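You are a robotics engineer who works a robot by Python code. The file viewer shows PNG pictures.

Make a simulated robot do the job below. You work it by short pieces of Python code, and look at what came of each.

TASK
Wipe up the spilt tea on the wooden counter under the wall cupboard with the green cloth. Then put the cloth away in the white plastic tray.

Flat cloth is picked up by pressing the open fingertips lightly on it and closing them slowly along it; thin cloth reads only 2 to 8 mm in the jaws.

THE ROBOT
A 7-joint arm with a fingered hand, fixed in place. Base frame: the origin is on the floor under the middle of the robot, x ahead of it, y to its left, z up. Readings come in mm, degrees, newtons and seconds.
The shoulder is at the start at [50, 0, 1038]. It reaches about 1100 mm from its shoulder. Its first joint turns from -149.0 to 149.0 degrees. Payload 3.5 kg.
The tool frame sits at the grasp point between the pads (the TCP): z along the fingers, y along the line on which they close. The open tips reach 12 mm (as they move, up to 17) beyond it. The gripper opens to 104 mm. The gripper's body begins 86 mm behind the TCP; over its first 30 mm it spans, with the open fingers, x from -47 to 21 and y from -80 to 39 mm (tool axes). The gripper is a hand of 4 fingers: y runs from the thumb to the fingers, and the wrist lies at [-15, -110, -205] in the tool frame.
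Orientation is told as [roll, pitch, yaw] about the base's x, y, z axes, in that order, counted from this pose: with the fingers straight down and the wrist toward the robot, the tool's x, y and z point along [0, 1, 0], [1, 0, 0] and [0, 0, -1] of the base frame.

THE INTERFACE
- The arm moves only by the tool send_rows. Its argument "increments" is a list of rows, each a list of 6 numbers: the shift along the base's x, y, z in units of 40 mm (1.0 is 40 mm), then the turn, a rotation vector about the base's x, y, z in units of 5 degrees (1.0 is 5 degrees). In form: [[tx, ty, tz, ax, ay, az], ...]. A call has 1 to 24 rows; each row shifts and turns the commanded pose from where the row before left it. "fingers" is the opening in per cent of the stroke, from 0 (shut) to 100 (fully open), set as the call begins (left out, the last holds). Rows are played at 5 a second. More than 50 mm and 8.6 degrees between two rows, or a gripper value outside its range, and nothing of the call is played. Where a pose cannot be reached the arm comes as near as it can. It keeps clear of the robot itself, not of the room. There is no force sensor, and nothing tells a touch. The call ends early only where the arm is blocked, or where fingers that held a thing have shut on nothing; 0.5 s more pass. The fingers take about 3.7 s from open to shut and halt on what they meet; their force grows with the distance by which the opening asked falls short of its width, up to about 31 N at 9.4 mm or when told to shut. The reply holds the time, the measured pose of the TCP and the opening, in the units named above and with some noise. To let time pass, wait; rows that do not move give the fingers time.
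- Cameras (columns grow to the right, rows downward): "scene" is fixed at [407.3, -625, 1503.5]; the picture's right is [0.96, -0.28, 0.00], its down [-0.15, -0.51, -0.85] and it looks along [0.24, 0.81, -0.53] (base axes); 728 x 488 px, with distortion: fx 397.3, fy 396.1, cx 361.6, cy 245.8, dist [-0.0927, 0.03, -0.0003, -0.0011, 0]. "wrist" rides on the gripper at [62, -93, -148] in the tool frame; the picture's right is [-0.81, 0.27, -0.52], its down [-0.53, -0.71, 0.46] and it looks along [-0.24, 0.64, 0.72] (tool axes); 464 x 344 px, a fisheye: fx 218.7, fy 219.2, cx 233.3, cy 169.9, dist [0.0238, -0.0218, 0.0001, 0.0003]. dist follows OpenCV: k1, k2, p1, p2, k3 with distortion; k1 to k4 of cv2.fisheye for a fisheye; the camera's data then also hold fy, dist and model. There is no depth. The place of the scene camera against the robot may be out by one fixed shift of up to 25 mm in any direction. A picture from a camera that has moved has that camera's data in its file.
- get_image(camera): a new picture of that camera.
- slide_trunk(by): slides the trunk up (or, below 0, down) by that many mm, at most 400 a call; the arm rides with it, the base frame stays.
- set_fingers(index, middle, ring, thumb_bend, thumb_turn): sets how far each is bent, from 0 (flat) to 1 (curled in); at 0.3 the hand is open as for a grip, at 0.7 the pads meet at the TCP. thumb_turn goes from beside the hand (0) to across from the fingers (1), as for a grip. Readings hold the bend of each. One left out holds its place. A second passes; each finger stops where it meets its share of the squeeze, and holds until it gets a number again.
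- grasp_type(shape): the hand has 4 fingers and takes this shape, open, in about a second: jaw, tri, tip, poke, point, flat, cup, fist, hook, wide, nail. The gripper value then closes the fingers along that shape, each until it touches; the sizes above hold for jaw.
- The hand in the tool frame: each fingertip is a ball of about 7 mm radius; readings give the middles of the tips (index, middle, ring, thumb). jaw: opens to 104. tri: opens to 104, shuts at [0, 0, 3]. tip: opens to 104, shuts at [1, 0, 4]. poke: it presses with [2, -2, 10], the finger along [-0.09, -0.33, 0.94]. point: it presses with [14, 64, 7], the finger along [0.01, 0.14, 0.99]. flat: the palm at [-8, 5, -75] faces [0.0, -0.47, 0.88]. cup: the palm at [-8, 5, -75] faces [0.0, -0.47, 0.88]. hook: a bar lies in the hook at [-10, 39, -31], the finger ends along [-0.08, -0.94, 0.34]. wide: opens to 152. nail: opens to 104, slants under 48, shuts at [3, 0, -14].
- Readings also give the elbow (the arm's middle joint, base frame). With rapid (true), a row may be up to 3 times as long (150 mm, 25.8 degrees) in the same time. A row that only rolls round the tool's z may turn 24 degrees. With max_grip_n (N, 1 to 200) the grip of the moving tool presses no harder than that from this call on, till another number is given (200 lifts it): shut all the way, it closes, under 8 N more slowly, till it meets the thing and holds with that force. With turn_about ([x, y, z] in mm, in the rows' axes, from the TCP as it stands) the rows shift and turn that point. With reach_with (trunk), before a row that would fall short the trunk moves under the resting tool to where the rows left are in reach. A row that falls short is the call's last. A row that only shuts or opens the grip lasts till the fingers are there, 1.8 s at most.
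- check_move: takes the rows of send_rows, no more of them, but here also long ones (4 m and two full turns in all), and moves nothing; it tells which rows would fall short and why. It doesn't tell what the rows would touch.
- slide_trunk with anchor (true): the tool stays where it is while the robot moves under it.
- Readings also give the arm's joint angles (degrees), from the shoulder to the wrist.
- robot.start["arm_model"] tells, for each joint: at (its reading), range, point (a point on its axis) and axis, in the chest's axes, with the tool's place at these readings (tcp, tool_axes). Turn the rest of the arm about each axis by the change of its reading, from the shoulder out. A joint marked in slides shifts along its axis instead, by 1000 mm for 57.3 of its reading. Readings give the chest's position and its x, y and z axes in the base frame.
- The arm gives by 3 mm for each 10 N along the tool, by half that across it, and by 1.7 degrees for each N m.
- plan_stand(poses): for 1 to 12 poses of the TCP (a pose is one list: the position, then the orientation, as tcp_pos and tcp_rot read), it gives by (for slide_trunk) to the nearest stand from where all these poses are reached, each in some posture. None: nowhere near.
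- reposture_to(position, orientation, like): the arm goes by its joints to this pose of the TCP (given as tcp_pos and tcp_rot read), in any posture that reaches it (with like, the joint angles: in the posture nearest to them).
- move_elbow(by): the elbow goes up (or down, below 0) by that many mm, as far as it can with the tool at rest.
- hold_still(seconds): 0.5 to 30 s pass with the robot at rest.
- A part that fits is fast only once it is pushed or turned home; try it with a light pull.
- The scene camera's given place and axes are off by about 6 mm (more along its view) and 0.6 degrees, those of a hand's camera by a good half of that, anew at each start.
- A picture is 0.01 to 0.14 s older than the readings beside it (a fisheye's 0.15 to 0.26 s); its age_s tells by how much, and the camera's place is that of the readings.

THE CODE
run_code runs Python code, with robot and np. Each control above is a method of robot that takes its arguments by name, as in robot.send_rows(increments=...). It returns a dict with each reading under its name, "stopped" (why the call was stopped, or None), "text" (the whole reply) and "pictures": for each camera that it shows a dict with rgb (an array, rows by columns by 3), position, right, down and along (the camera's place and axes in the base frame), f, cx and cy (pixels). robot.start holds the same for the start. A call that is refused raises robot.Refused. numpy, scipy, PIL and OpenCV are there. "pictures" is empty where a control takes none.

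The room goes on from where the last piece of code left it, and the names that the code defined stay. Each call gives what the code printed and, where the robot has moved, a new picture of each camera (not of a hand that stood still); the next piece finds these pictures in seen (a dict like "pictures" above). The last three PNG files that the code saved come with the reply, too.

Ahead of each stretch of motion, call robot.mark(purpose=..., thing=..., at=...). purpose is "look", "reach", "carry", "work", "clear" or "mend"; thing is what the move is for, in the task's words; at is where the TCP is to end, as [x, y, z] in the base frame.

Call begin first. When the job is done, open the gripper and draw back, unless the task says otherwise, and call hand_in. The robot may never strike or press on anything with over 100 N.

Request:
begin()

```text
The code runs in /workdir/runs/start0.
clock: 0.0
tcp_pos: [486.0, -288.1, 1268.7]
tcp_rot: [0.0, 0.1, 0.1]
opening: 103.8
shape: jaw
bend: [0.3, 0.3, 0.3, 0.3, 0.97]
fingertips: [[6.3, 57.7, 3.4], [-10.4, 58.9, 3.3], [-28.1, 59.2, -0.7], [0.5, -59.4, 2.0]]
joint angles: [42.7, 134.4, 6.6, 6.2, 24.9, -104.0, -30.0]
elbow: [324.0, -253.9, 1402.9]
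trunk travel left (down, up): [-523.0, 187.0]
chest position: [-1.7, -0.1, 1037.3]
chest axes: [[1.0, -0.0002, 0.0006], [0.0002, 1.0, 0.0], [-0.0006, 0.0, 1.0]]
at 0 s; pictures: scene, wrist
```

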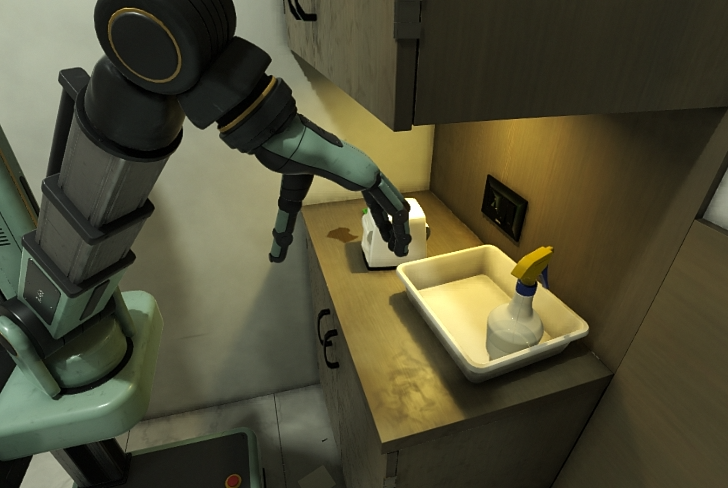

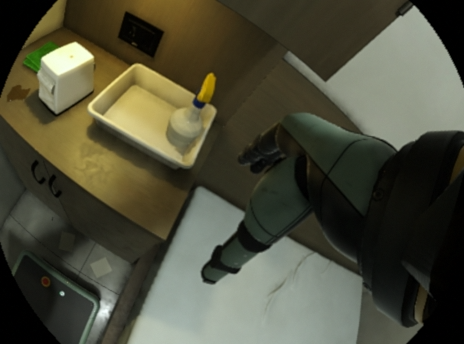

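```python
import cv2, json
from PIL import Image
st=robot.start
for k,v in st.items():
    if k not in('pictures',): print(k, v)
for c,p in st['pictures'].items():
    print(c,{k:v for k,v in p.items() if k!='rgb'})
S0=st['pictures']['scene'];W0=st['pictures']['wrist']
def crop(p,box,s,name):
    im=Image.fromarray(p['rgb']).crop(box)
    im=im.resize((int(im.width*s),int(im.height*s)),Image.BICUBIC); im.save(name)
crop(S0,(270,150,630,470),3.5,'a.png')
crop(W0,(0,0,240,260),4.5,'b.png')
crop(S0,(290,170,450,290),8,'c.png')
```

```text
stopped None
text clock: 0.0
tcp_pos: [486.0, -288.1, 1268.7]
tcp_rot: [0.0, 0.1, 0.1]
opening: 103.8
shape: jaw
bend: [0.3, 0.3, 0.3, 0.3, 0.97]
fingertips: [[6.3, 57.7, 3.4], [-10.4, 58.9, 3.3], [-28.1, 59.2, -0.7], [0.5, -59.4, 2.0]]
joint angles: [42.7, 134.4, 6.6, 6.2, 24.9, -104.0, -30.0]
elbow: [324.0, -253.9, 1402.9]
trunk travel left (down, up): [-523.0, 187.0]
chest position: [-1.7, -0.1, 1037.3]
chest axes: [[1.0, -0.0002, 0.0006], [0.0002, 1.0, 0.0], [-0.0006, 0.0, 1.0]]
clock 0.0
tcp_pos [486.0, -288.1, 1268.7]
tcp_rot [0.0, 0.1, 0.1]
opening 103.8
shape jaw
bend [0.3, 0.3, 0.3, 0.3, 0.97]
fingertips [[6.3, 57.7, 3.4], [-10.4, 58.9, 3.3], [-28.1, 59.2, -0.7], [0.5, -59.4, 2.0]]
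joint angles [42.7, 134.4, 6.6, 6.2, 24.9, -104.0, -30.0]
elbow [324.0, -253.9, 1402.9]
trunk travel left (down, up) [-523.0, 187.0]
chest position [-1.7, -0.1, 1037.3]
chest axes [[1.0, -0.0002, 0.0006], [0.0002, 1.0, 0.0], [-0.0006, 0.0, 1.0]]
arm_model {'at': [42.71, 134.38, 6.57, 6.2, 24.87, -104.03, -29.97], 'range': [[-147.0, 147.0], [38.0, 138.0], [0.0, 14.0], [0.0, 14.0], [-164.0, 164.0], [-115.0, 115.0], [-172.0, 172.0]], 'point': [[50.6, 0.0, -129.4], [50.6, 0.0, 0.6], [258.1, -191.3, 276.6], [325.5, -253.5, 366.3], [325.5, -253.5, 366.3], [378.1, -302.0, 436.2], [417.2, -302.0, 384.3]], 'axis': [[-0.0006, 0.0, -1.0], [-0.6783, -0.7348, 0.0005], [0.5256, -0.4848, 0.6991], [0.5256, -0.4848, 0.6991], [0.5256, -0.4848, 0.6991], [-0.3995, -0.8662, -0.3003], [0.6013, -0.0003, -0.7991]], 'slides': [False, False, True, True, False, False, False], 'tcp': [488.4, -287.0, 230.9], 'tool_axes': [[0.0003, 1.0, -0.0001], [1.0, -0.0003, -0.0007], [-0.0007, -0.0001, -1.0]]}
scene {'position': array([ 407.3, -625. , 1503.5]), 'right': array([ 0.9605, -0.2782,  0.    ]), 'down': array([-0.1486, -0.5131, -0.8454]), 'along': array([ 0.2352,  0.812 , -0.5342]), 'f': 397.3, 'cx': 361.6, 'cy': 245.8, 'fy': 396.1, 'dist': array([-0.0927,  0.03  , -0.0003, -0.0011,  0.    ]), 'model': 'radial', 'age_s': 0.114}
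wrist {'position': array([ 395.7, -224.6, 1415.9]), 'right': array([ 0.2725, -0.8114,  0.5172]), 'down': array([-0.7145, -0.5307, -0.456 ]), 'along': array([ 0.6444, -0.2453, -0.7242]), 'f': 218.7, 'cx': 233.3, 'cy': 169.9, 'fy': 219.2, 'dist': array([ 0.0238, -0.0218,  0.0001,  0.0003]), 'model': 'fisheye', 'age_s': 0.232}
at 0 s; pictures: a.png, b.png, c.png
```

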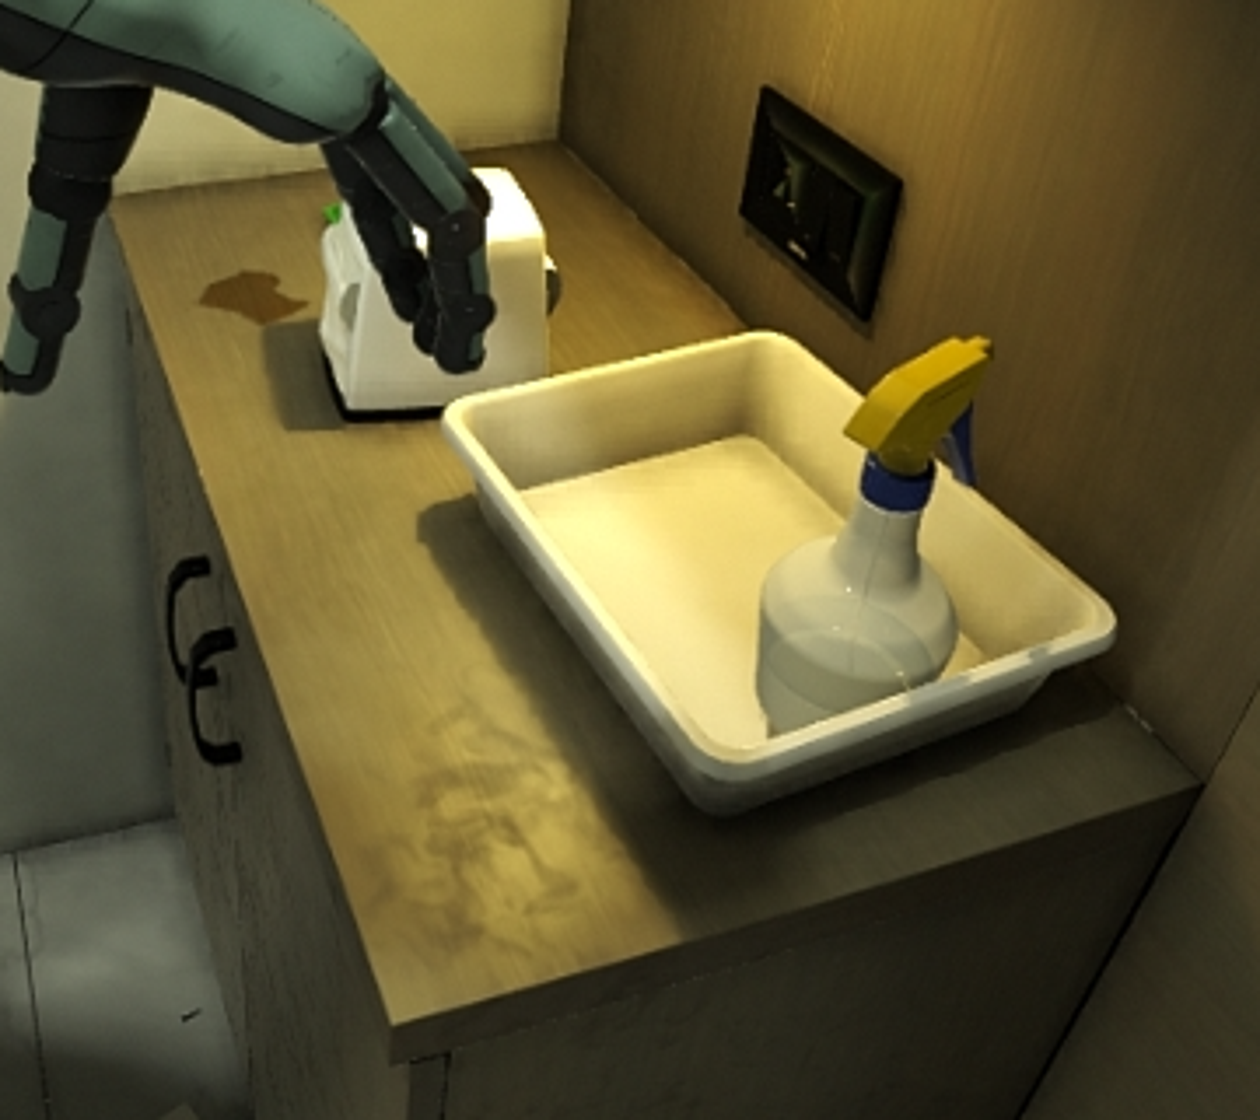

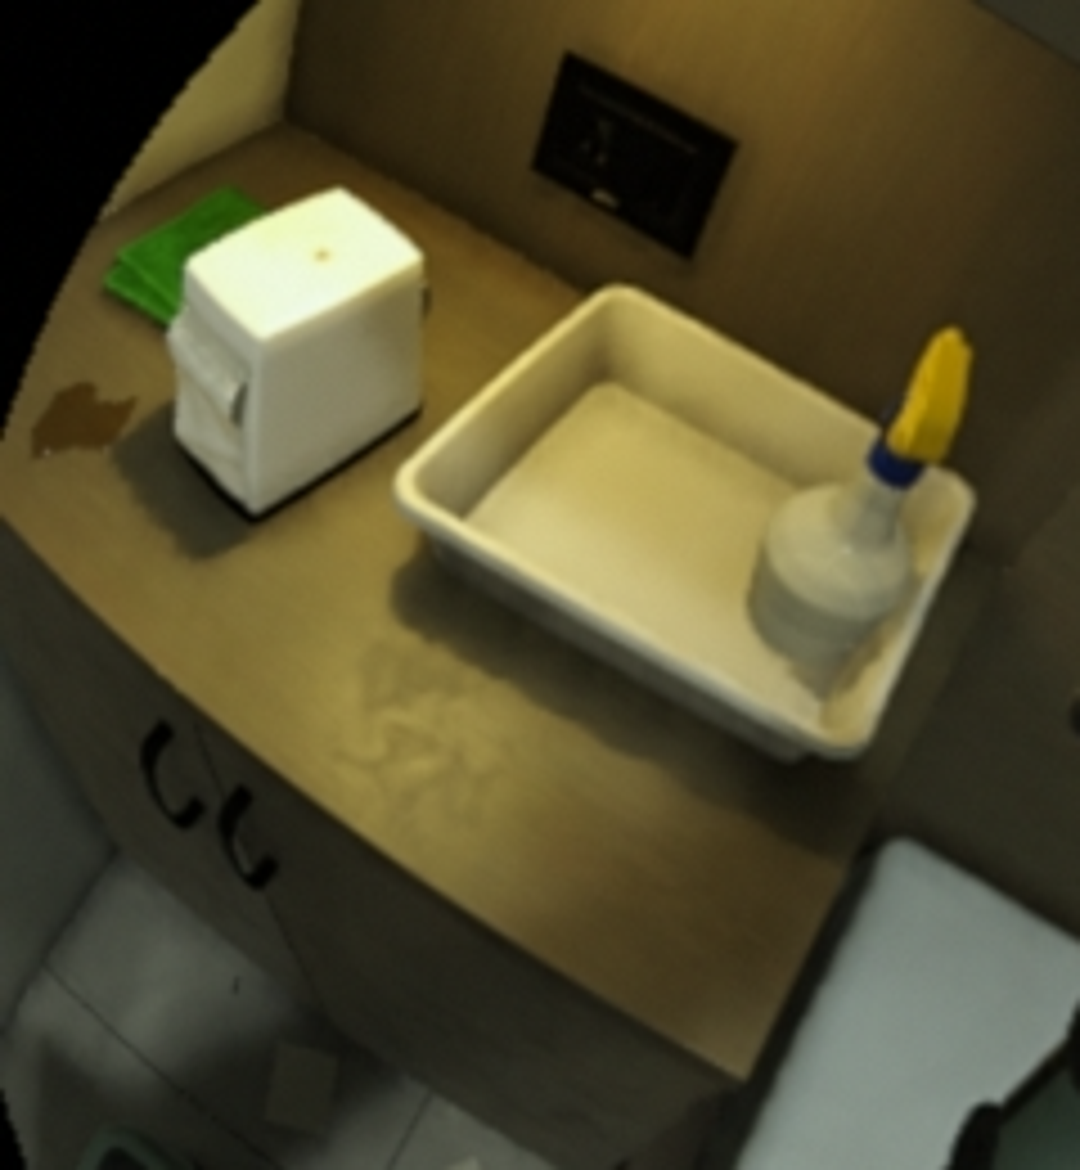

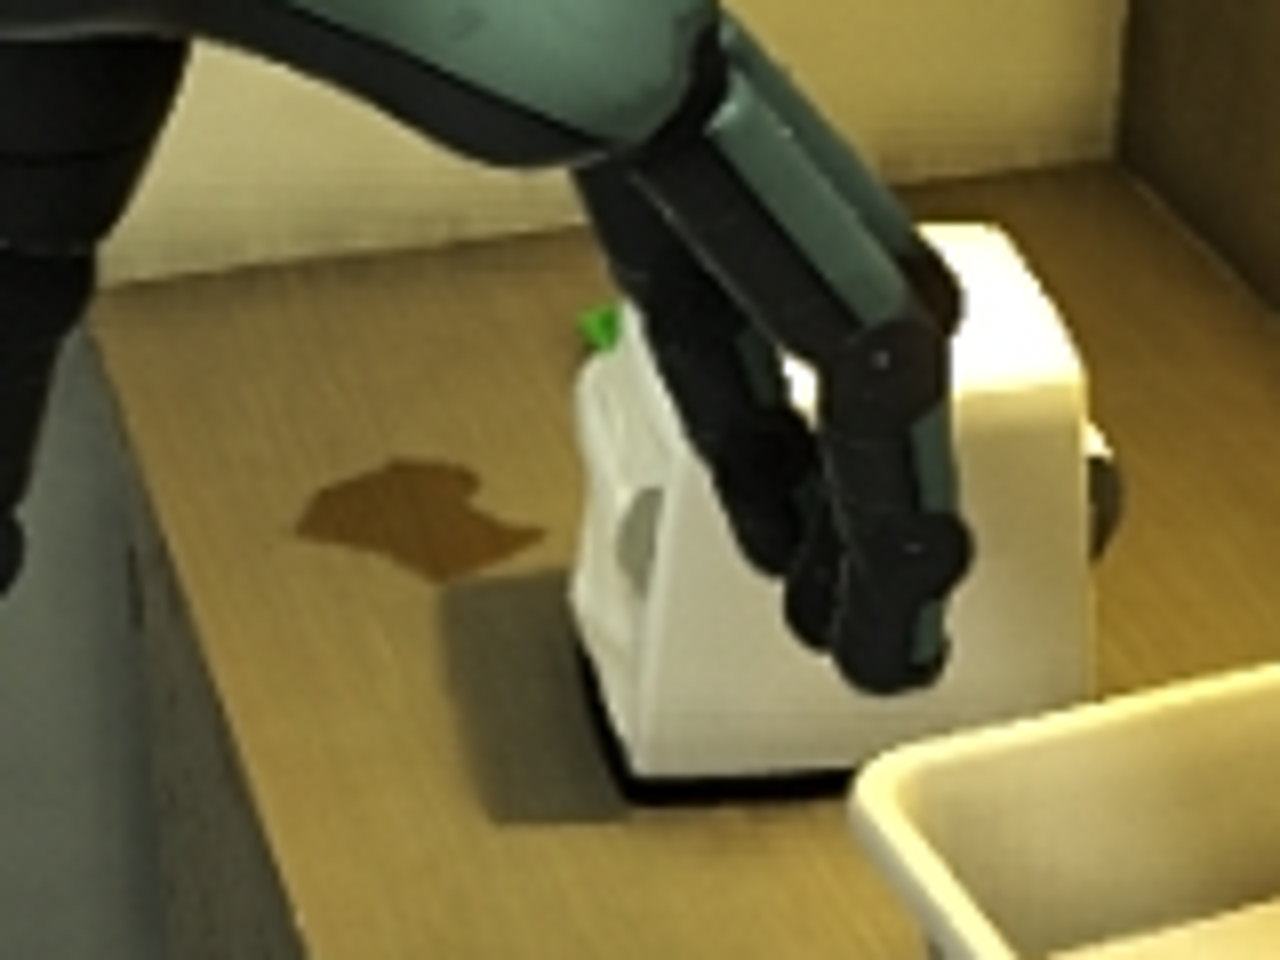

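```python
def K(p): return np.array([[p['f'],0,p['cx']],[0,p['fy'],p['cy']],[0,0,1.]])
def Rm(p): return np.array([p['right'],p['down'],p['along']],float).T
def ray(p,u,v):
    pt=np.array([[[u,v]]],float)
    if p['model']=='fisheye':
        x=(u-p['cx'])/p['f'];y=(v-p['cy'])/p['fy'];td=np.hypot(x,y);k=p['dist'];t=td
        for i in range(30):
            f=t*(1+k[0]*t**2+k[1]*t**4+k[2]*t**6+k[3]*t**8)-td
            t-=f/(1+3*k[0]*t**2+5*k[1]*t**4+7*k[2]*t**6+9*k[3]*t**8)
        d=np.array([np.sin(t)*x/td,np.sin(t)*y/td,np.cos(t)])
    else:
        n=cv2.undistortPoints(pt,K(p),np.array(p['dist']))[0,0]; d=np.array([n[0],n[1],1.])
    d=Rm(p)@d
    return np.array(p['position'],float),d/np.linalg.norm(d)
def proj(p,P):
    P=np.atleast_2d(np.array(P,float)); c=(P-p['position'])@Rm(p)
    if p['model']=='fisheye':
        r=np.hypot(c[:,0],c[:,1]);t=np.arctan2(r,c[:,2]);k=p['dist']
        td=t*(1+k[0]*t**2+k[1]*t**4+k[2]*t**6+k[3]*t**8)
        return np.c_[p['cx']+p['f']*td*c[:,0]/r,p['cy']+p['fy']*td*c[:,1]/r]
    return cv2.projectPoints(c,np.zeros(3),np.zeros(3),K(p),np.array(p['dist']))[0][:,0]
def tri(*obs):
    A=np.zeros((3,3));b=np.zeros(3);rs=[ray(*o) for o in obs]
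    for o,d in rs:
        M=np.eye(3)-np.outer(d,d);A+=M;b+=M@o
    P=np.linalg.solve(A,b)
    return P.round(1),[round(float(np.linalg.norm(np.cross(P-o,d))),1) for o,d in rs]
def onpl(p,u,v,val,ax=2):
    o,d=ray(p,u,v);return (o+d*(val-o[ax])/d[ax]).round(1)
a=lambda x,y:(S0,270+x/3.5-.5,150+y/3.5-.5)
b=lambda x,y:(W0,x/4.5-.5,y/4.5-.5)
c=lambda x,y:(S0,290+x/8-.5,170+y/8-.5)
pairs={'counter front right':(a(391,1025),b(745,1082)),
'counter back left':(a(560,142),b(285,122)),
'toaster base':(c(630,805),b(254,521)),
'toaster top back right':(c(1080,380),b(422,258)),
'toaster top back left':(c(995,226),b(342,188)),
'spill tip':(c(545,533),b(138,399)),
'spill tip2':(c(295,530),b(35,430)),
'spill tip3':(c(440,583),b(105,450)),
'cloth corner':(c(578,322),b(104,283)),
'socket tl':(a(765,85),b(568,50)),
'socket tr':(a(903,179),b(739,144)),
'socket br':(a(868,322),b(692,260)),
'socket bl':(a(740,212),b(531,166)),
'tray fl':(a(452,412),b(403,487)),
'tray bl':(a(770,335),b(618,289)),
'tray br':(a(1110,622),b(968,490)),
'tray fr':(a(725,768),b(850,750)),
'nozzle':(a(985,345),b(955,330)),
'handle1 top':(a(205,565),b(165,727)),
'handle2 top':(a(232,637),b(243,792)),
'handle2 bot':(a(238,752),b(272,865)),
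}
for k,v in pairs.items(): print(k,*tri(*v))
crop(S0,(260,0,728,200),3,'a.png')
im=np.clip((S0['rgb']/255.)**0.55*255,0,255).astype(np.uint8); crop({'rgb':im},(0,0,728,488),2,'b.png')
im=np.clip((W0['rgb']/255.)**0.6*255,0,255).astype(np.uint8); crop({'rgb':im},(0,0,464,344),3,'c.png')
```

```text
counter front right [ 537.7 -298.4  919.8] [4.0, 4.0]
counter back left [950.7 462.7 956. ] [9.2, 9.2]
toaster base [634.9 102.2 954.6] [0.8, 0.8]
toaster top back right [ 759.    90.9 1078.8] [5.2, 5.2]
toaster top back left [ 765.1  170.3 1088.4] [6.3, 6.3]
spill tip [643.  230.4 971.3] [1.8, 1.8]
spill tip2 [574.6 269.6 968. ] [6.8, 6.8]
spill tip3 [604.7 216.5 967.6] [1.1, 1.1]
cloth corner [684.  337.8 987.9] [3.8, 3.8]
socket tl [ 965.7  175.1 1123.5] [9.2, 9.2]
socket tr [ 974.4   24.2 1118. ] [9.7, 9.7]
socket br [ 973.    23.1 1015.8] [6.6, 6.6]
socket bl [ 962.2  174.5 1024.2] [7.5, 7.5]
tray fl [ 673.9   15.3 1012.8] [1.3, 1.3]
tray bl [ 910.6   41.5 1006.8] [5.3, 5.3]
tray br [ 955.4 -238.2  988.3] [3.6, 3.6]
tray fr [ 709.9 -259.5  986.5] [1.2, 1.2]
nozzle [ 871.8 -178.2 1140.8] [5.0, 5.0]
handle1 top [538.8 117.4 839.1] [3.8, 3.8]
handle2 top [541.2  45.6 834.7] [3.2, 3.2]
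handle2 bot [541.2  44.9 720.1] [3.2, 3.2]
at 0 s; pictures: a.png, b.png, c.png
```

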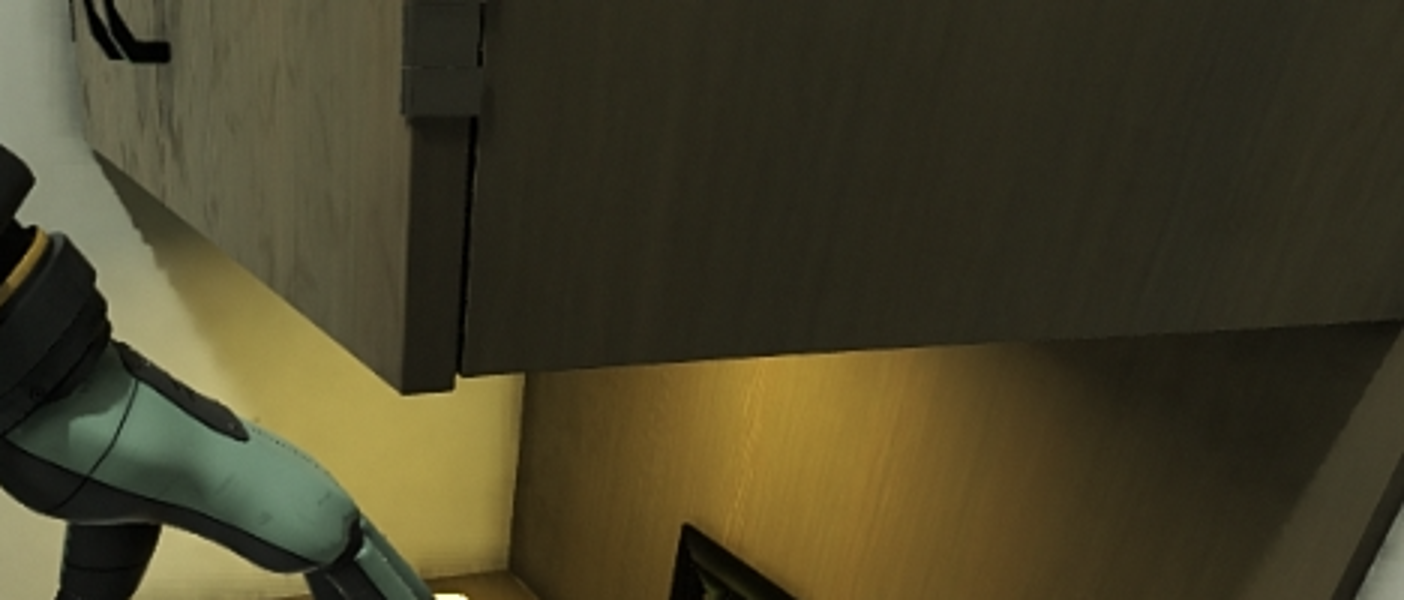

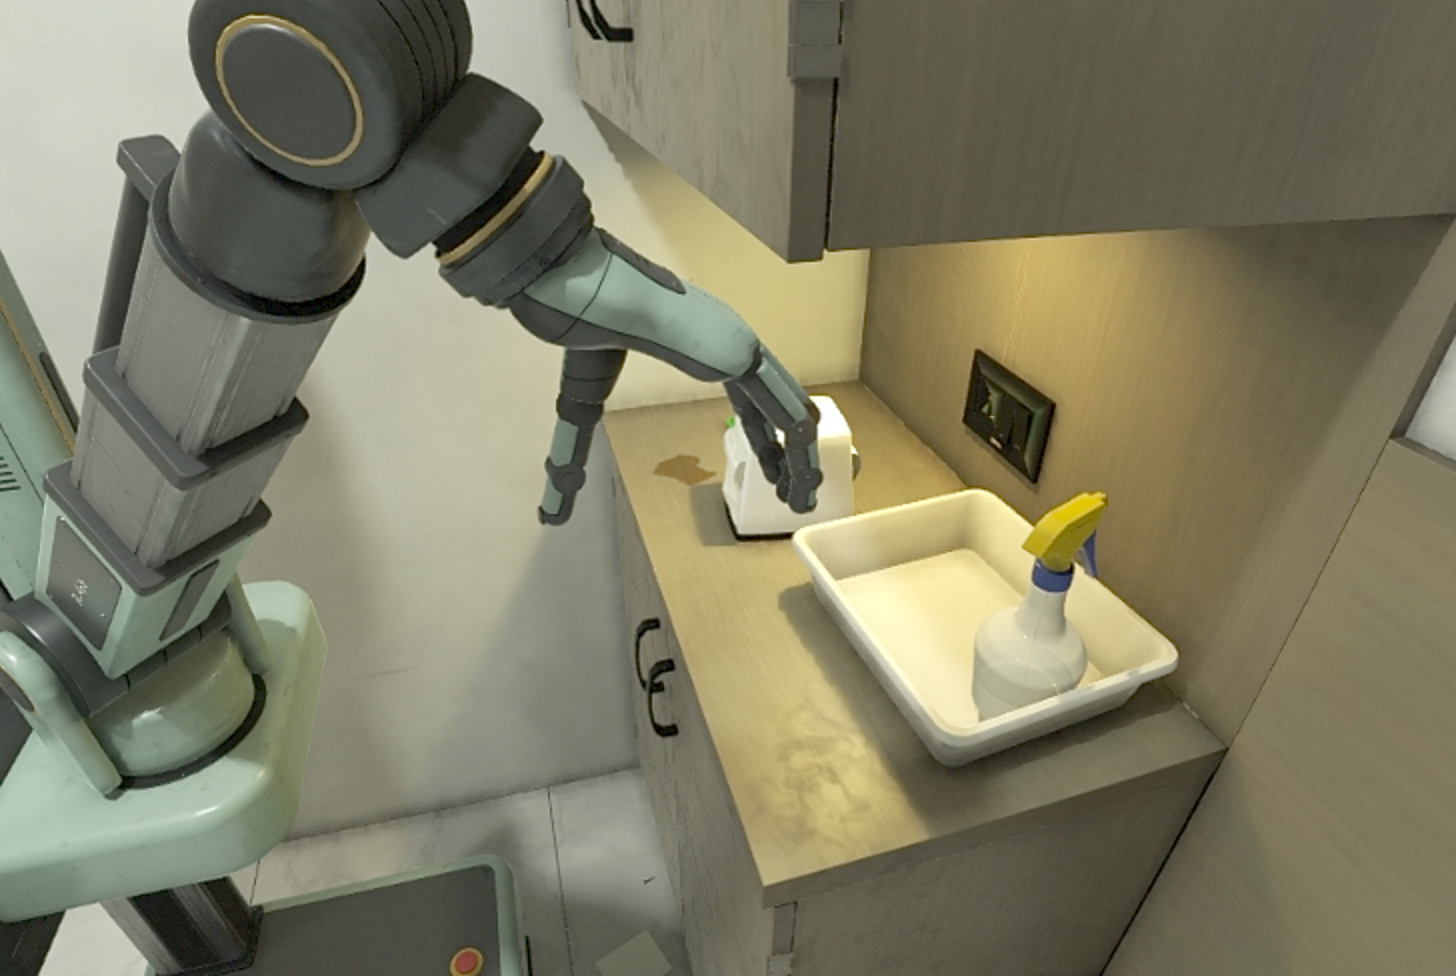

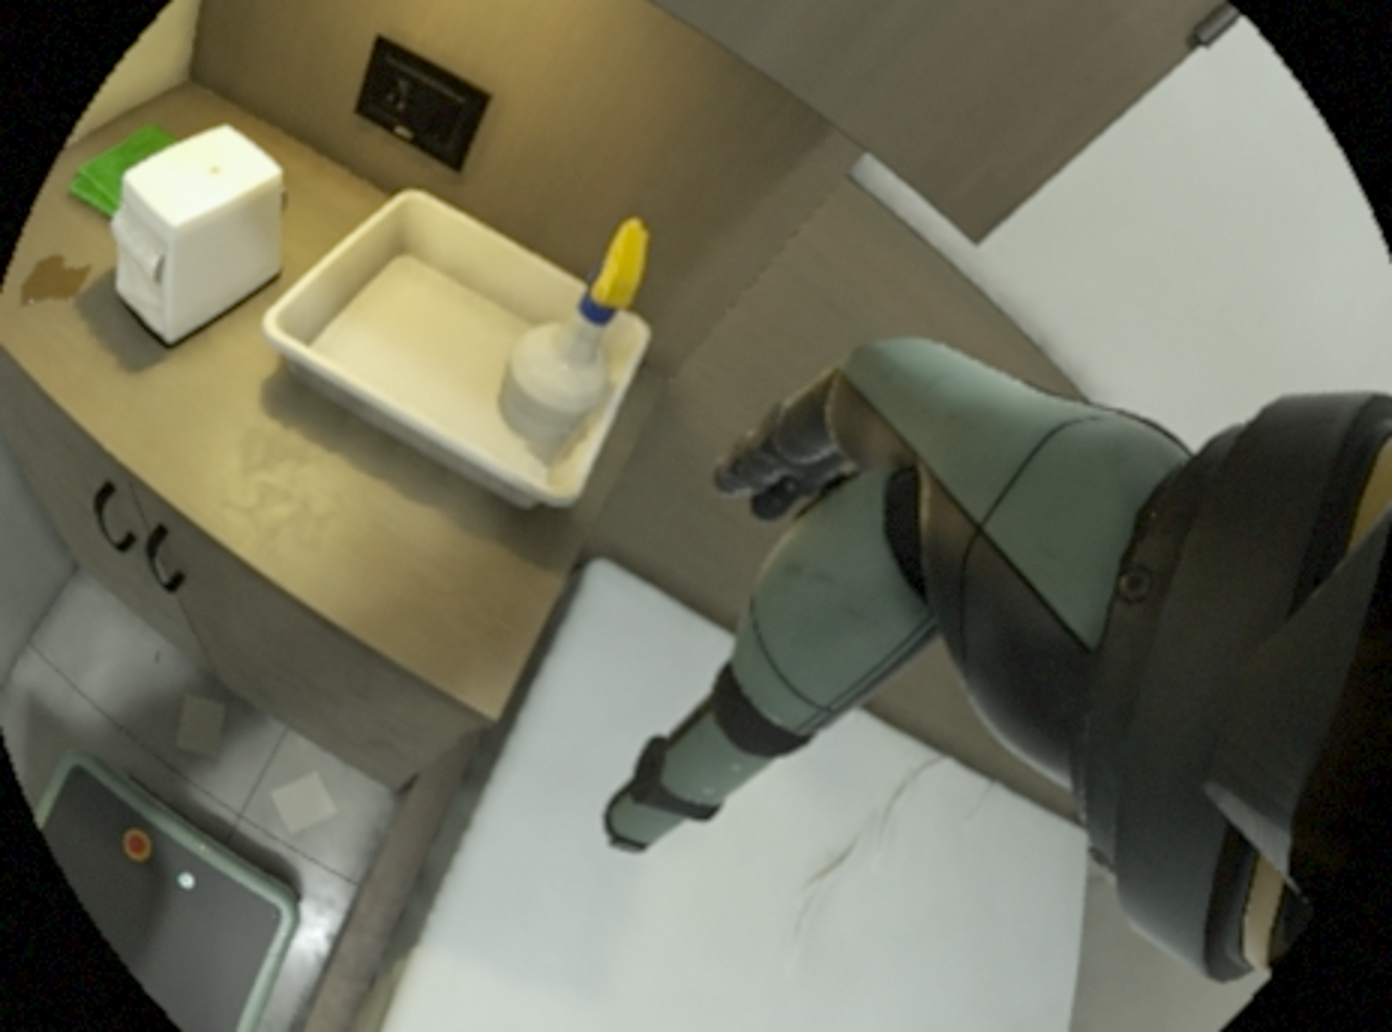

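```python
def grab(cam,n=6):
    ps=[robot.get_image(camera=cam) for i in range(n)]
    p=dict(ps[-1]['pictures'][cam])
    p['rgb']=np.mean([q['pictures'][cam]['rgb'].astype(float) for q in ps],0).round().astype(np.uint8)
    for k in('position','right','down','along'): p[k]=np.mean([q['pictures'][cam][k] for q in ps],0)
    return p,ps[-1]
S0,r=grab('scene');W0,r=grab('wrist')
print(r['text'])
def gam(p,g=.6): return {'rgb':np.clip((p['rgb']/255.)**g*255,0,255).astype(np.uint8)}
from scipy.spatial.transform import Rotation as Rot
R0=np.array([[0,1,0],[1,0,0],[0,0,-1.]]).T
def Rt(rpy): return Rot.from_euler('xyz',rpy,degrees=True).as_matrix()@R0
from PIL import ImageDraw
def cropm(p,box,s,name,pts=None,g=1.0):
    im=Image.fromarray(gam(p,g)['rgb']).crop(box)
    im=im.resize((int(im.width*s),int(im.height*s)),Image.BICUBIC);d=ImageDraw.Draw(im)
    if pts is not None:
        for u,v in proj(p,pts):
            x=(u+.5-box[0])*s;y=(v+.5-box[1])*s;d.ellipse([x-3,y-3,x+3,y+3],outline='red')
    im.save(name)
tips=np.array(st['tcp_pos'])+np.array(st['fingertips'])@Rt(st['tcp_rot']).T
print(tips,proj(S0,tips),proj(W0,tips))
cropm(S0,(250,160,450,300),6,'a.png',tips,.6)
cropm(W0,(180,120,340,300),6,'b.png',tips,.6)
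cropm(W0,(0,15,130,135),9,'c.png',None,.8)
```

```text
taken
[[ 543.68289456 -281.69931466 1265.19929973]
 [ 544.91221242 -298.39719453 1265.29720519]
 [ 545.25008512 -316.09663179 1269.29667549]
 [ 426.59581763 -287.7036792  1266.80367555]] [[393.75282732 250.35678779]
 [400.18871899 258.22917856]
 [406.81740194 264.19350424]
 [287.91893321 269.36735405]] [[242.01430199 163.17224528]
 [255.4084938  171.10045199]
 [271.0069919  178.15424521]
 [208.91138053 280.86631124]]
at 0 s; pictures: a.png, b.png, c.png
```

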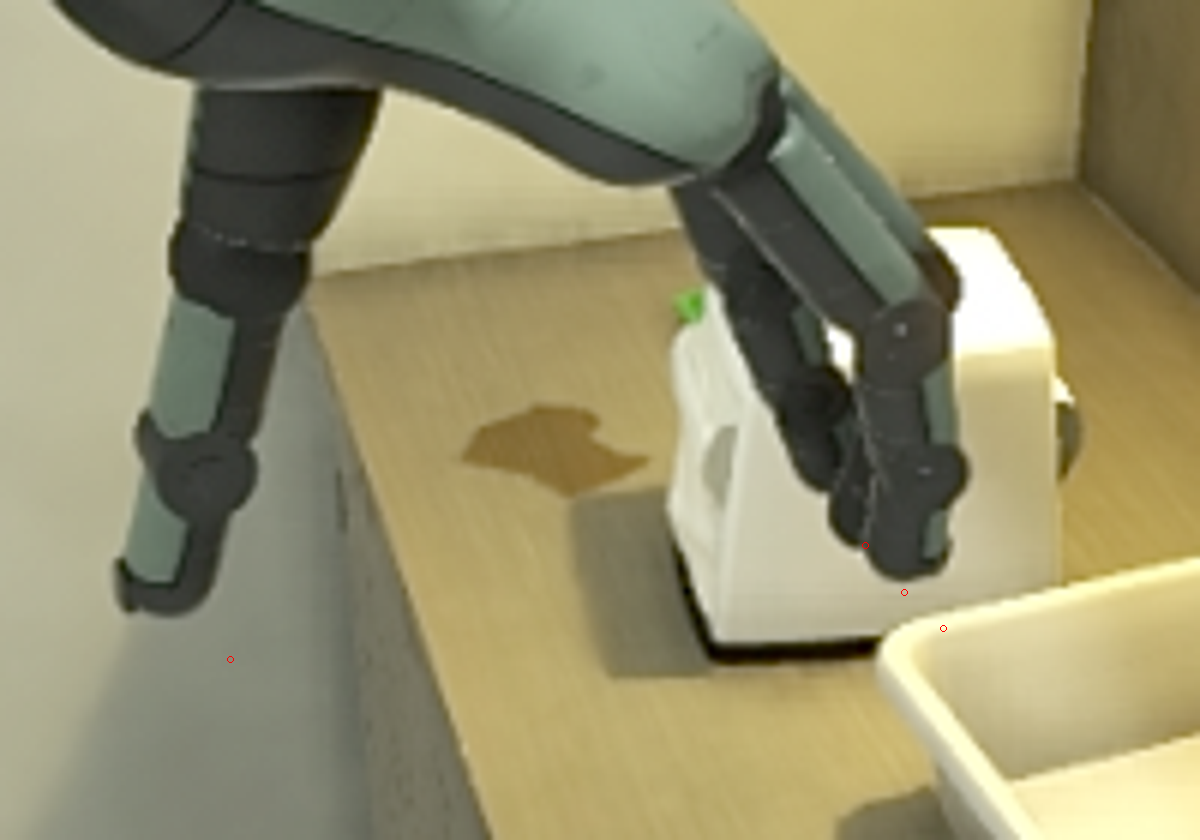

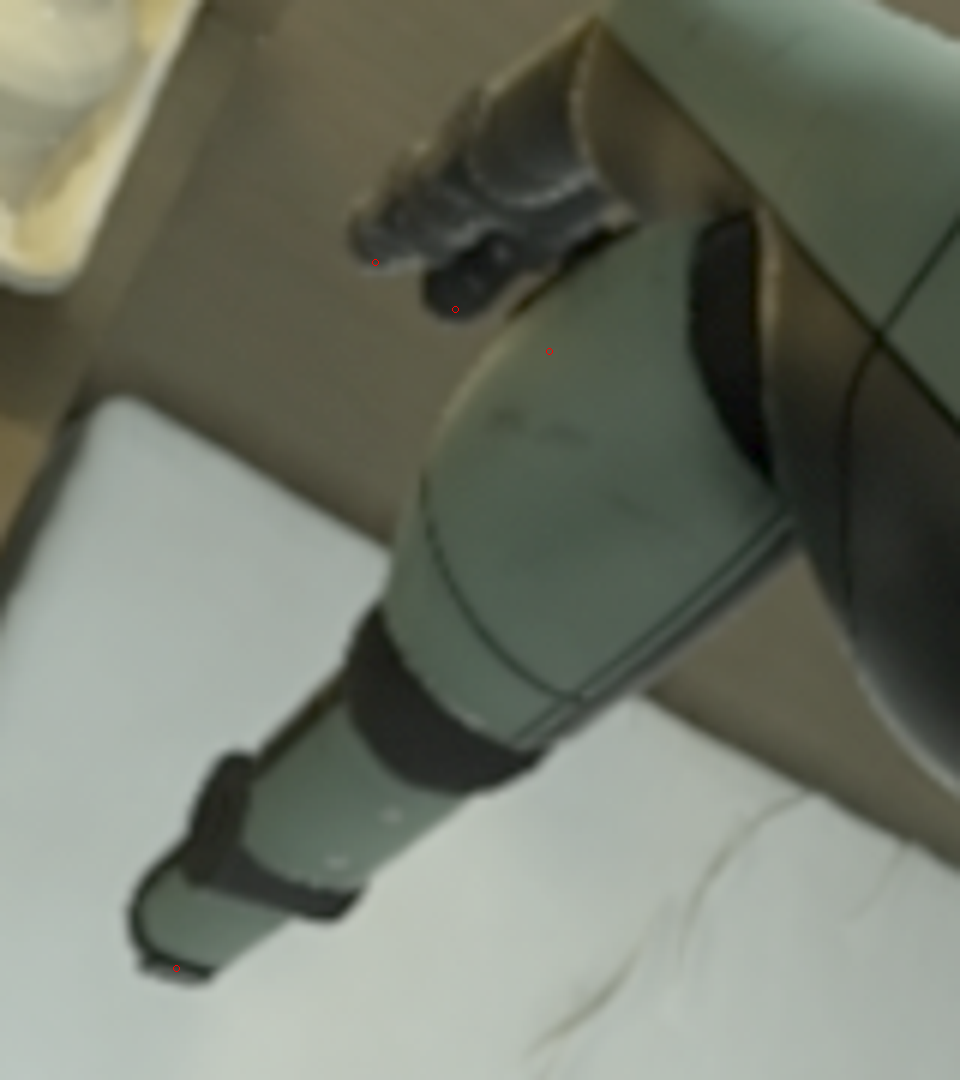

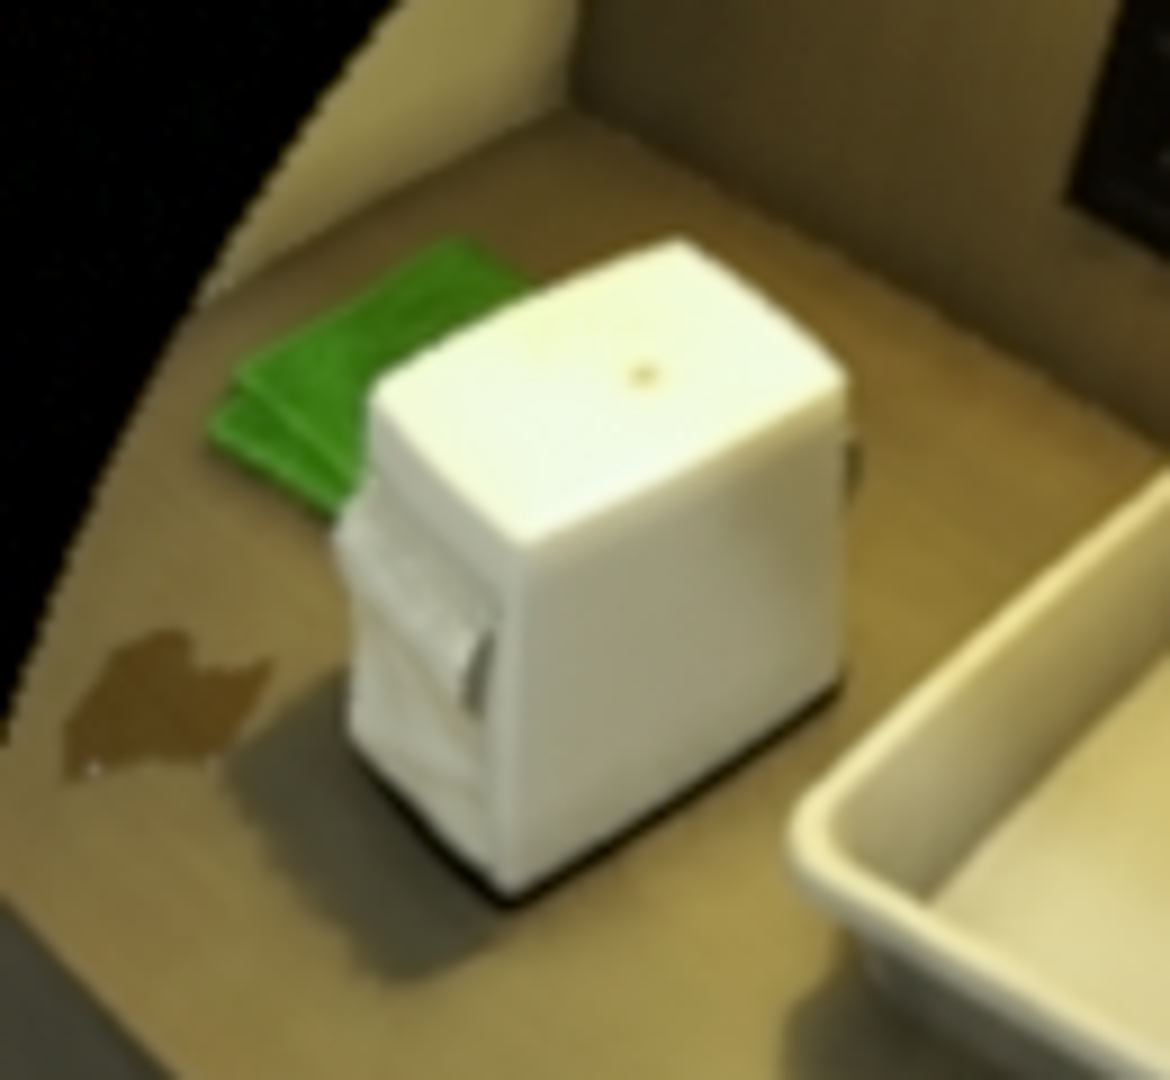

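```python
from scipy.optimize import least_squares
def mk(p,box,s): return lambda x,y:(p,box[0]+x/s-.5,box[1]+y/s-.5)
a=mk(S0,(270,150),3.5);b=mk(W0,(0,0),4.5);c=mk(S0,(290,170),8)
d=mk(S0,(250,160),6);e=mk(W0,(180,120),6);f=mk(W0,(0,15),9);g=mk(S0,(260,0),3);h=mk(W0,(0,0),3);i_=mk(S0,(0,0),2)
feats={'cfr':([a(391,1025),b(745,1082)],1),
'cbl':([d(1080,180),f(570,108)],1),
'nap base':([d(712,662),f(510,912)],1),
'nap tbr':([d(1050,345),f(845,378)],0),
'nap tbl':([d(986,229),f(681,240)],0),
'sp1':([d(650,461),f(275,660)],1),
'sp2':([d(461,457),f(62,780)],1),
'sp3':([d(570,497),f(205,763)],1),
'spn':([d(593,434),f(195,668)],1),
'cloth':([d(673,300),f(207,430)],0),
'stl':([a(765,85),b(568,50)],0),'str':([a(903,179),b(739,144)],0),'sbr':([a(868,322),b(692,260)],0),'sbl':([a(740,212),b(531,166)],0),
'tfl':([a(452,412),b(403,487)],0),'tbl':([a(770,335),b(618,289)],0),'tbr':([a(1110,622),b(968,490)],0),'tfr':([a(725,768),b(850,750)],0),
'noz':([a(985,345),b(955,330)],0),
'h1':([a(205,565),b(165,727)],0),'h2':([a(232,637),b(243,792)],0),'h3':([a(238,752),b(272,865)],0),
'cup':([g(401,393),h(978,243)],0),
}
known=[(tips[3],d(172,578)),(tips[2],d(905,545)),(tips[1],d(860,512)),(tips[0],d(824,462)),(tips[0],e(380,245)),(tips[1],e(455,292))]
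def adj(p,x):
    q=dict(p);R=Rm(p)
    if p['model']=='fisheye':
        q['position']=p['position']+R@x[6:9];R=R@Rot.from_rotvec(np.radians(x[9:12])).as_matrix()
    else:
        q['position']=p['position']+x[0:3];R=R@Rot.from_rotvec(np.radians(x[3:6])).as_matrix()
    q['right'],q['down'],q['along']=R.T;return q
def BA(feats,known,extra=None):
    names=list(feats)
    x0=np.r_[np.zeros(12),930,np.concatenate([tri(*feats[n][0])[0] for n in names])]
    def res(x):
        r=[x[0:3]/14,x[3:6]/.45,x[6:9]/2.5,x[9:12]/.3];P={n:x[13+3*j:16+3*j] for j,n in enumerate(names)}
        cache={}
        def A(p):
            if id(p) not in cache: cache[id(p)]=adj(p,x)
            return cache[id(p)]
        for n in names:
            for p,u,v in feats[n][0]: r.append((proj(A(p),P[n])[0]-[u,v])/.7)
            if feats[n][1]: r.append([(P[n][2]-x[12])/.7])
        for Pk,(p,u,v) in known: r.append((proj(A(p),Pk)[0]-[u,v])/3)
        if extra: r.append(extra(P))
        return np.concatenate(r)
    s=least_squares(res,x0,loss='soft_l1');x=s.x
    sd=np.sqrt(np.diag(np.linalg.inv(s.jac.T@s.jac)))
    print('cam',x[:12].round(2),'z',x[12].round(1),'+-',sd[12].round(1),'cost',s.cost)
    for j,n in enumerate(names): print(n,x[13+3*j:16+3*j].round(1),[np.linalg.norm(proj(adj(p,x),x[13+3*j:16+3*j])[0]-[u,v]).round(1) for p,u,v in feats[n][0]])
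    return x
ex=lambda P:[(P['stl'][2]-P['str'][2])/1,(P['sbl'][2]-P['sbr'][2]),(P['tfl'][2]-P['tfr'][2])/3,(P['tbl'][2]-P['tbr'][2])/3,(P['tfl'][2]-P['tbl'][2])/3,P['stl'][0]-P['sbl'][0],P['str'][0]-P['sbr'][0]]
X=BA(feats,known,ex)
Sa=adj(S0,X);Wa=adj(W0,X);ZC=X[12]
print('front left',onpl(Sa,*d(303,278)[1:],ZC),'back right',onpl(Sa,*a(1203,785)[1:],ZC))
for q in [(207,430),(236,378),(458,232),(530,290),(335,515)]: print('cloth',onpl(Wa,*f(*q)[1:],ZC+8))
for q in [(350,755),(510,912),(843,695)]: print('nap',onpl(Wa,*f(*q)[1:],ZC))
```

```text
cam [  9.66   6.21 -18.32  -0.52   0.17  -0.03  -0.15   2.14  -1.71  -0.07
  -0.1    0.03] z 901.6 +- 8.0 cost 7.322660220350499
cfr [ 543.2 -300.8  901.6] [np.float64(0.1), np.float64(0.1)]
cbl [1001.2  532.7  901.6] [np.float64(0.3), np.float64(0.5)]
nap base [657.6 138.8 901.7] [np.float64(0.4), np.float64(0.5)]
nap tbr [ 786.5  119.2 1042.7] [np.float64(0.3), np.float64(0.3)]
nap tbl [ 798.5  213.7 1046.3] [np.float64(0.0), np.float64(0.0)]
sp1 [676.2 301.1 901.6] [np.float64(0.2), np.float64(0.2)]
sp2 [590.5 328.3 901.6] [np.float64(0.2), np.float64(0.3)]
sp3 [631.3 281.5 901.6] [np.float64(0.4), np.float64(0.6)]
spn [655.2 329.1 901.6] [np.float64(0.5), np.float64(0.4)]
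cloth [725.3 431.5 913.9] [np.float64(0.1), np.float64(0.1)]
stl [ 994.7  198.2 1096.2] [np.float64(0.0), np.float64(0.1)]
str [ 996.    34.9 1096.3] [np.float64(0.5), np.float64(0.8)]
sbr [995.9  34.4 989.3] [np.float64(0.0), np.float64(0.1)]
sbl [994.7 201.2 989.3] [np.float64(0.1), np.float64(0.1)]
tfl [695.7  38.5 972.1] [np.float64(0.3), np.float64(0.4)]
tbl [938.3  59.6 973.1] [np.float64(0.3), np.float64(0.5)]
tbr [ 964.2 -239.8  972.6] [np.float64(0.2), np.float64(0.2)]
tfr [ 717.9 -261.9  970.3] [np.float64(0.3), np.float64(0.6)]
noz [ 882.  -178.2 1125.1] [np.float64(0.3), np.float64(0.5)]
h1 [553.6 154.9 777.9] [np.float64(0.3), np.float64(0.3)]
h2 [554.1  70.7 783. ] [np.float64(0.0), np.float64(0.0)]
h3 [553.1  66.6 666.6] [np.float64(0.2), np.float64(0.3)]
cup [ 546.7 -279.1 1378.1] [np.float64(0.1), np.float64(0.1)]
front left [548.1 533.5 901.6] back right [ 998.9 -304.2  901.6]
cloth [728.5 437.5 909.6]
cloth [755.6 457.8 909.6]
cloth [883.8 465.4 909.6]
cloth [877.4 397.7 909.6]
cloth [733.5 340.4 909.6]
nap [667.2 238.6 901.6]
nap [659.  138.2 901.6]
nap [802.6 116.9 901.6]
at 0 s; pictures: none, as the robot has not moved
```

```python
from scipy.interpolate import CubicSpline, PchipInterpolator
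cmd={'p':np.array([486.3,-287.5,1268.5]),'rpy':np.array([0,0,0.])}
def rows_to(pts,rpy=None,step=42,ease=True,n=None):
    P=np.vstack([cmd['p']]+[np.array(p,float) for p in pts])
    s=np.r_[0,np.cumsum(np.linalg.norm(np.diff(P,axis=0),axis=1)+1e-6)]
    cs=PchipInterpolator(s,P);D=cs(np.linspace(0,s[-1],600))
    L=np.r_[0,np.cumsum(np.linalg.norm(np.diff(D,axis=0),axis=1))]
    rpy=cmd['rpy'] if rpy is None else np.array(rpy,float)
    rv=np.degrees((Rot.from_euler('xyz',rpy,degrees=True)*Rot.from_euler('xyz',cmd['rpy'],degrees=True).inv()).as_rotvec())
    m=max(L[-1]/step,np.linalg.norm(rv)/7,1)
    if n is None: n=int(np.ceil(m+(1.6 if ease and m>2 else 0)))
    w=np.ones(n)
    if ease and n>=4: w[0]=w[-1]=.4;w[1]=w[-2]=.8
    t=np.r_[0,np.cumsum(w)]/w.sum()
    Q=np.c_[[np.interp(t*L[-1],L,D[:,k]) for k in range(3)]].T
    rows=np.c_[np.diff(Q,axis=0)/40,np.outer(np.diff(t),rv)/5]
    return rows.tolist(),P[-1],rpy
def go(pts,rpy=None,step=42,ease=True,n=None,**kw):
    rows,p,rp=rows_to(pts,rpy,step,ease,n)
    r=robot.send_rows(increments=rows,**kw)
    cmd['p']=p;cmd['rpy']=rp
    print('cmd',p,rp,'stopped',r['stopped']);print(r['text'])
    return r
rows,_,_=rows_to([[490,-100,1170],[520,120,1105],[585,290,1085],[700,380,1040],[800,390,980],[805,390,915]],step=48)
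print(len(rows));print(robot.check_move(increments=rows)['text'])
print(robot.plan_stand(poses=[[805,390,910,0,0,0],[630,320,910,0,0,0],[810,-40,1000,0,0,0]])['text'])
```

```text
22
every row is in reach
fingertips at the last pose, as now bent (base frame): [[864.0, 396.0, 912.0], [865.0, 379.0, 911.0], [865.0, 362.0, 915.0], [747.0, 390.0, 913.0]]
by: 0.0
at 0 s; pictures: scene, wrist
```

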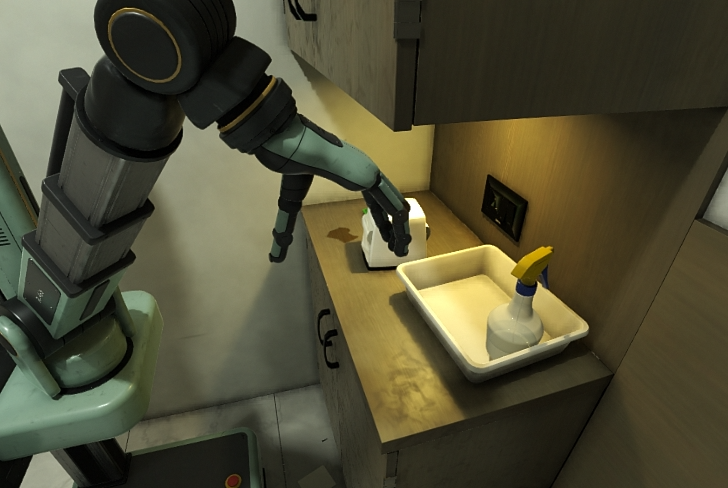

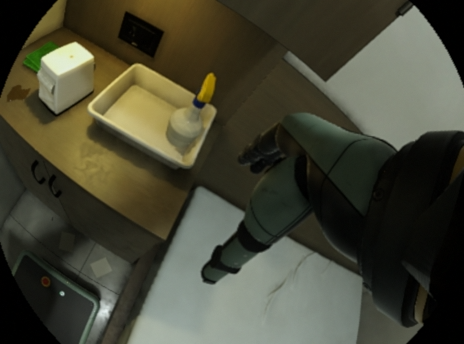

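```python
robot.mark(purpose='reach',thing='green cloth',at=[805,390,912])
r=go([[490,-100,1170],[520,120,1105],[595,295,1075]],step=46)
S1,_=grab('scene',4);W1,_=grab('wrist',4);r1=r
tips1=np.array(r['tcp_pos'])+np.array(r['fingertips'])@Rt(r['tcp_rot']).T
cropm(W1,(0,0,464,344),3,'a.png',None,.8)
cropm(S1,(270,110,450,280),6,'b.png',None,.8)
```

```text
cmd [ 595.  295. 1075.] [0. 0. 0.] stopped None
clock: 4.6
tcp_pos: [595.4, 293.9, 1074.9]
tcp_rot: [0.0, 0.1, 0.1]
opening: 103.8
shape: jaw
bend: [0.3, 0.3, 0.3, 0.3, 0.97]
fingertips: [[6.3, 57.7, 3.4], [-10.4, 58.9, 3.3], [-28.1, 59.2, -0.7], [0.5, -59.4, 2.0]]
joint angles: [-32.6, 115.2, 5.1, 4.8, -19.1, -83.2, 29.4]
elbow: [411.4, 228.8, 1238.2]
joints allow a turn about the tool's z of: [60.0, -90.0]
trunk travel left (down, up): [-523.0, 187.0]
chest position: [-0.8, 0.5, 1037.4]
chest axes: [[1.0, 0.0, 0.0005], [0.0, 1.0, -0.0008], [-0.0005, 0.0008, 1.0]]
at 5 s; pictures: scene, wrist, a.png, b.png
```

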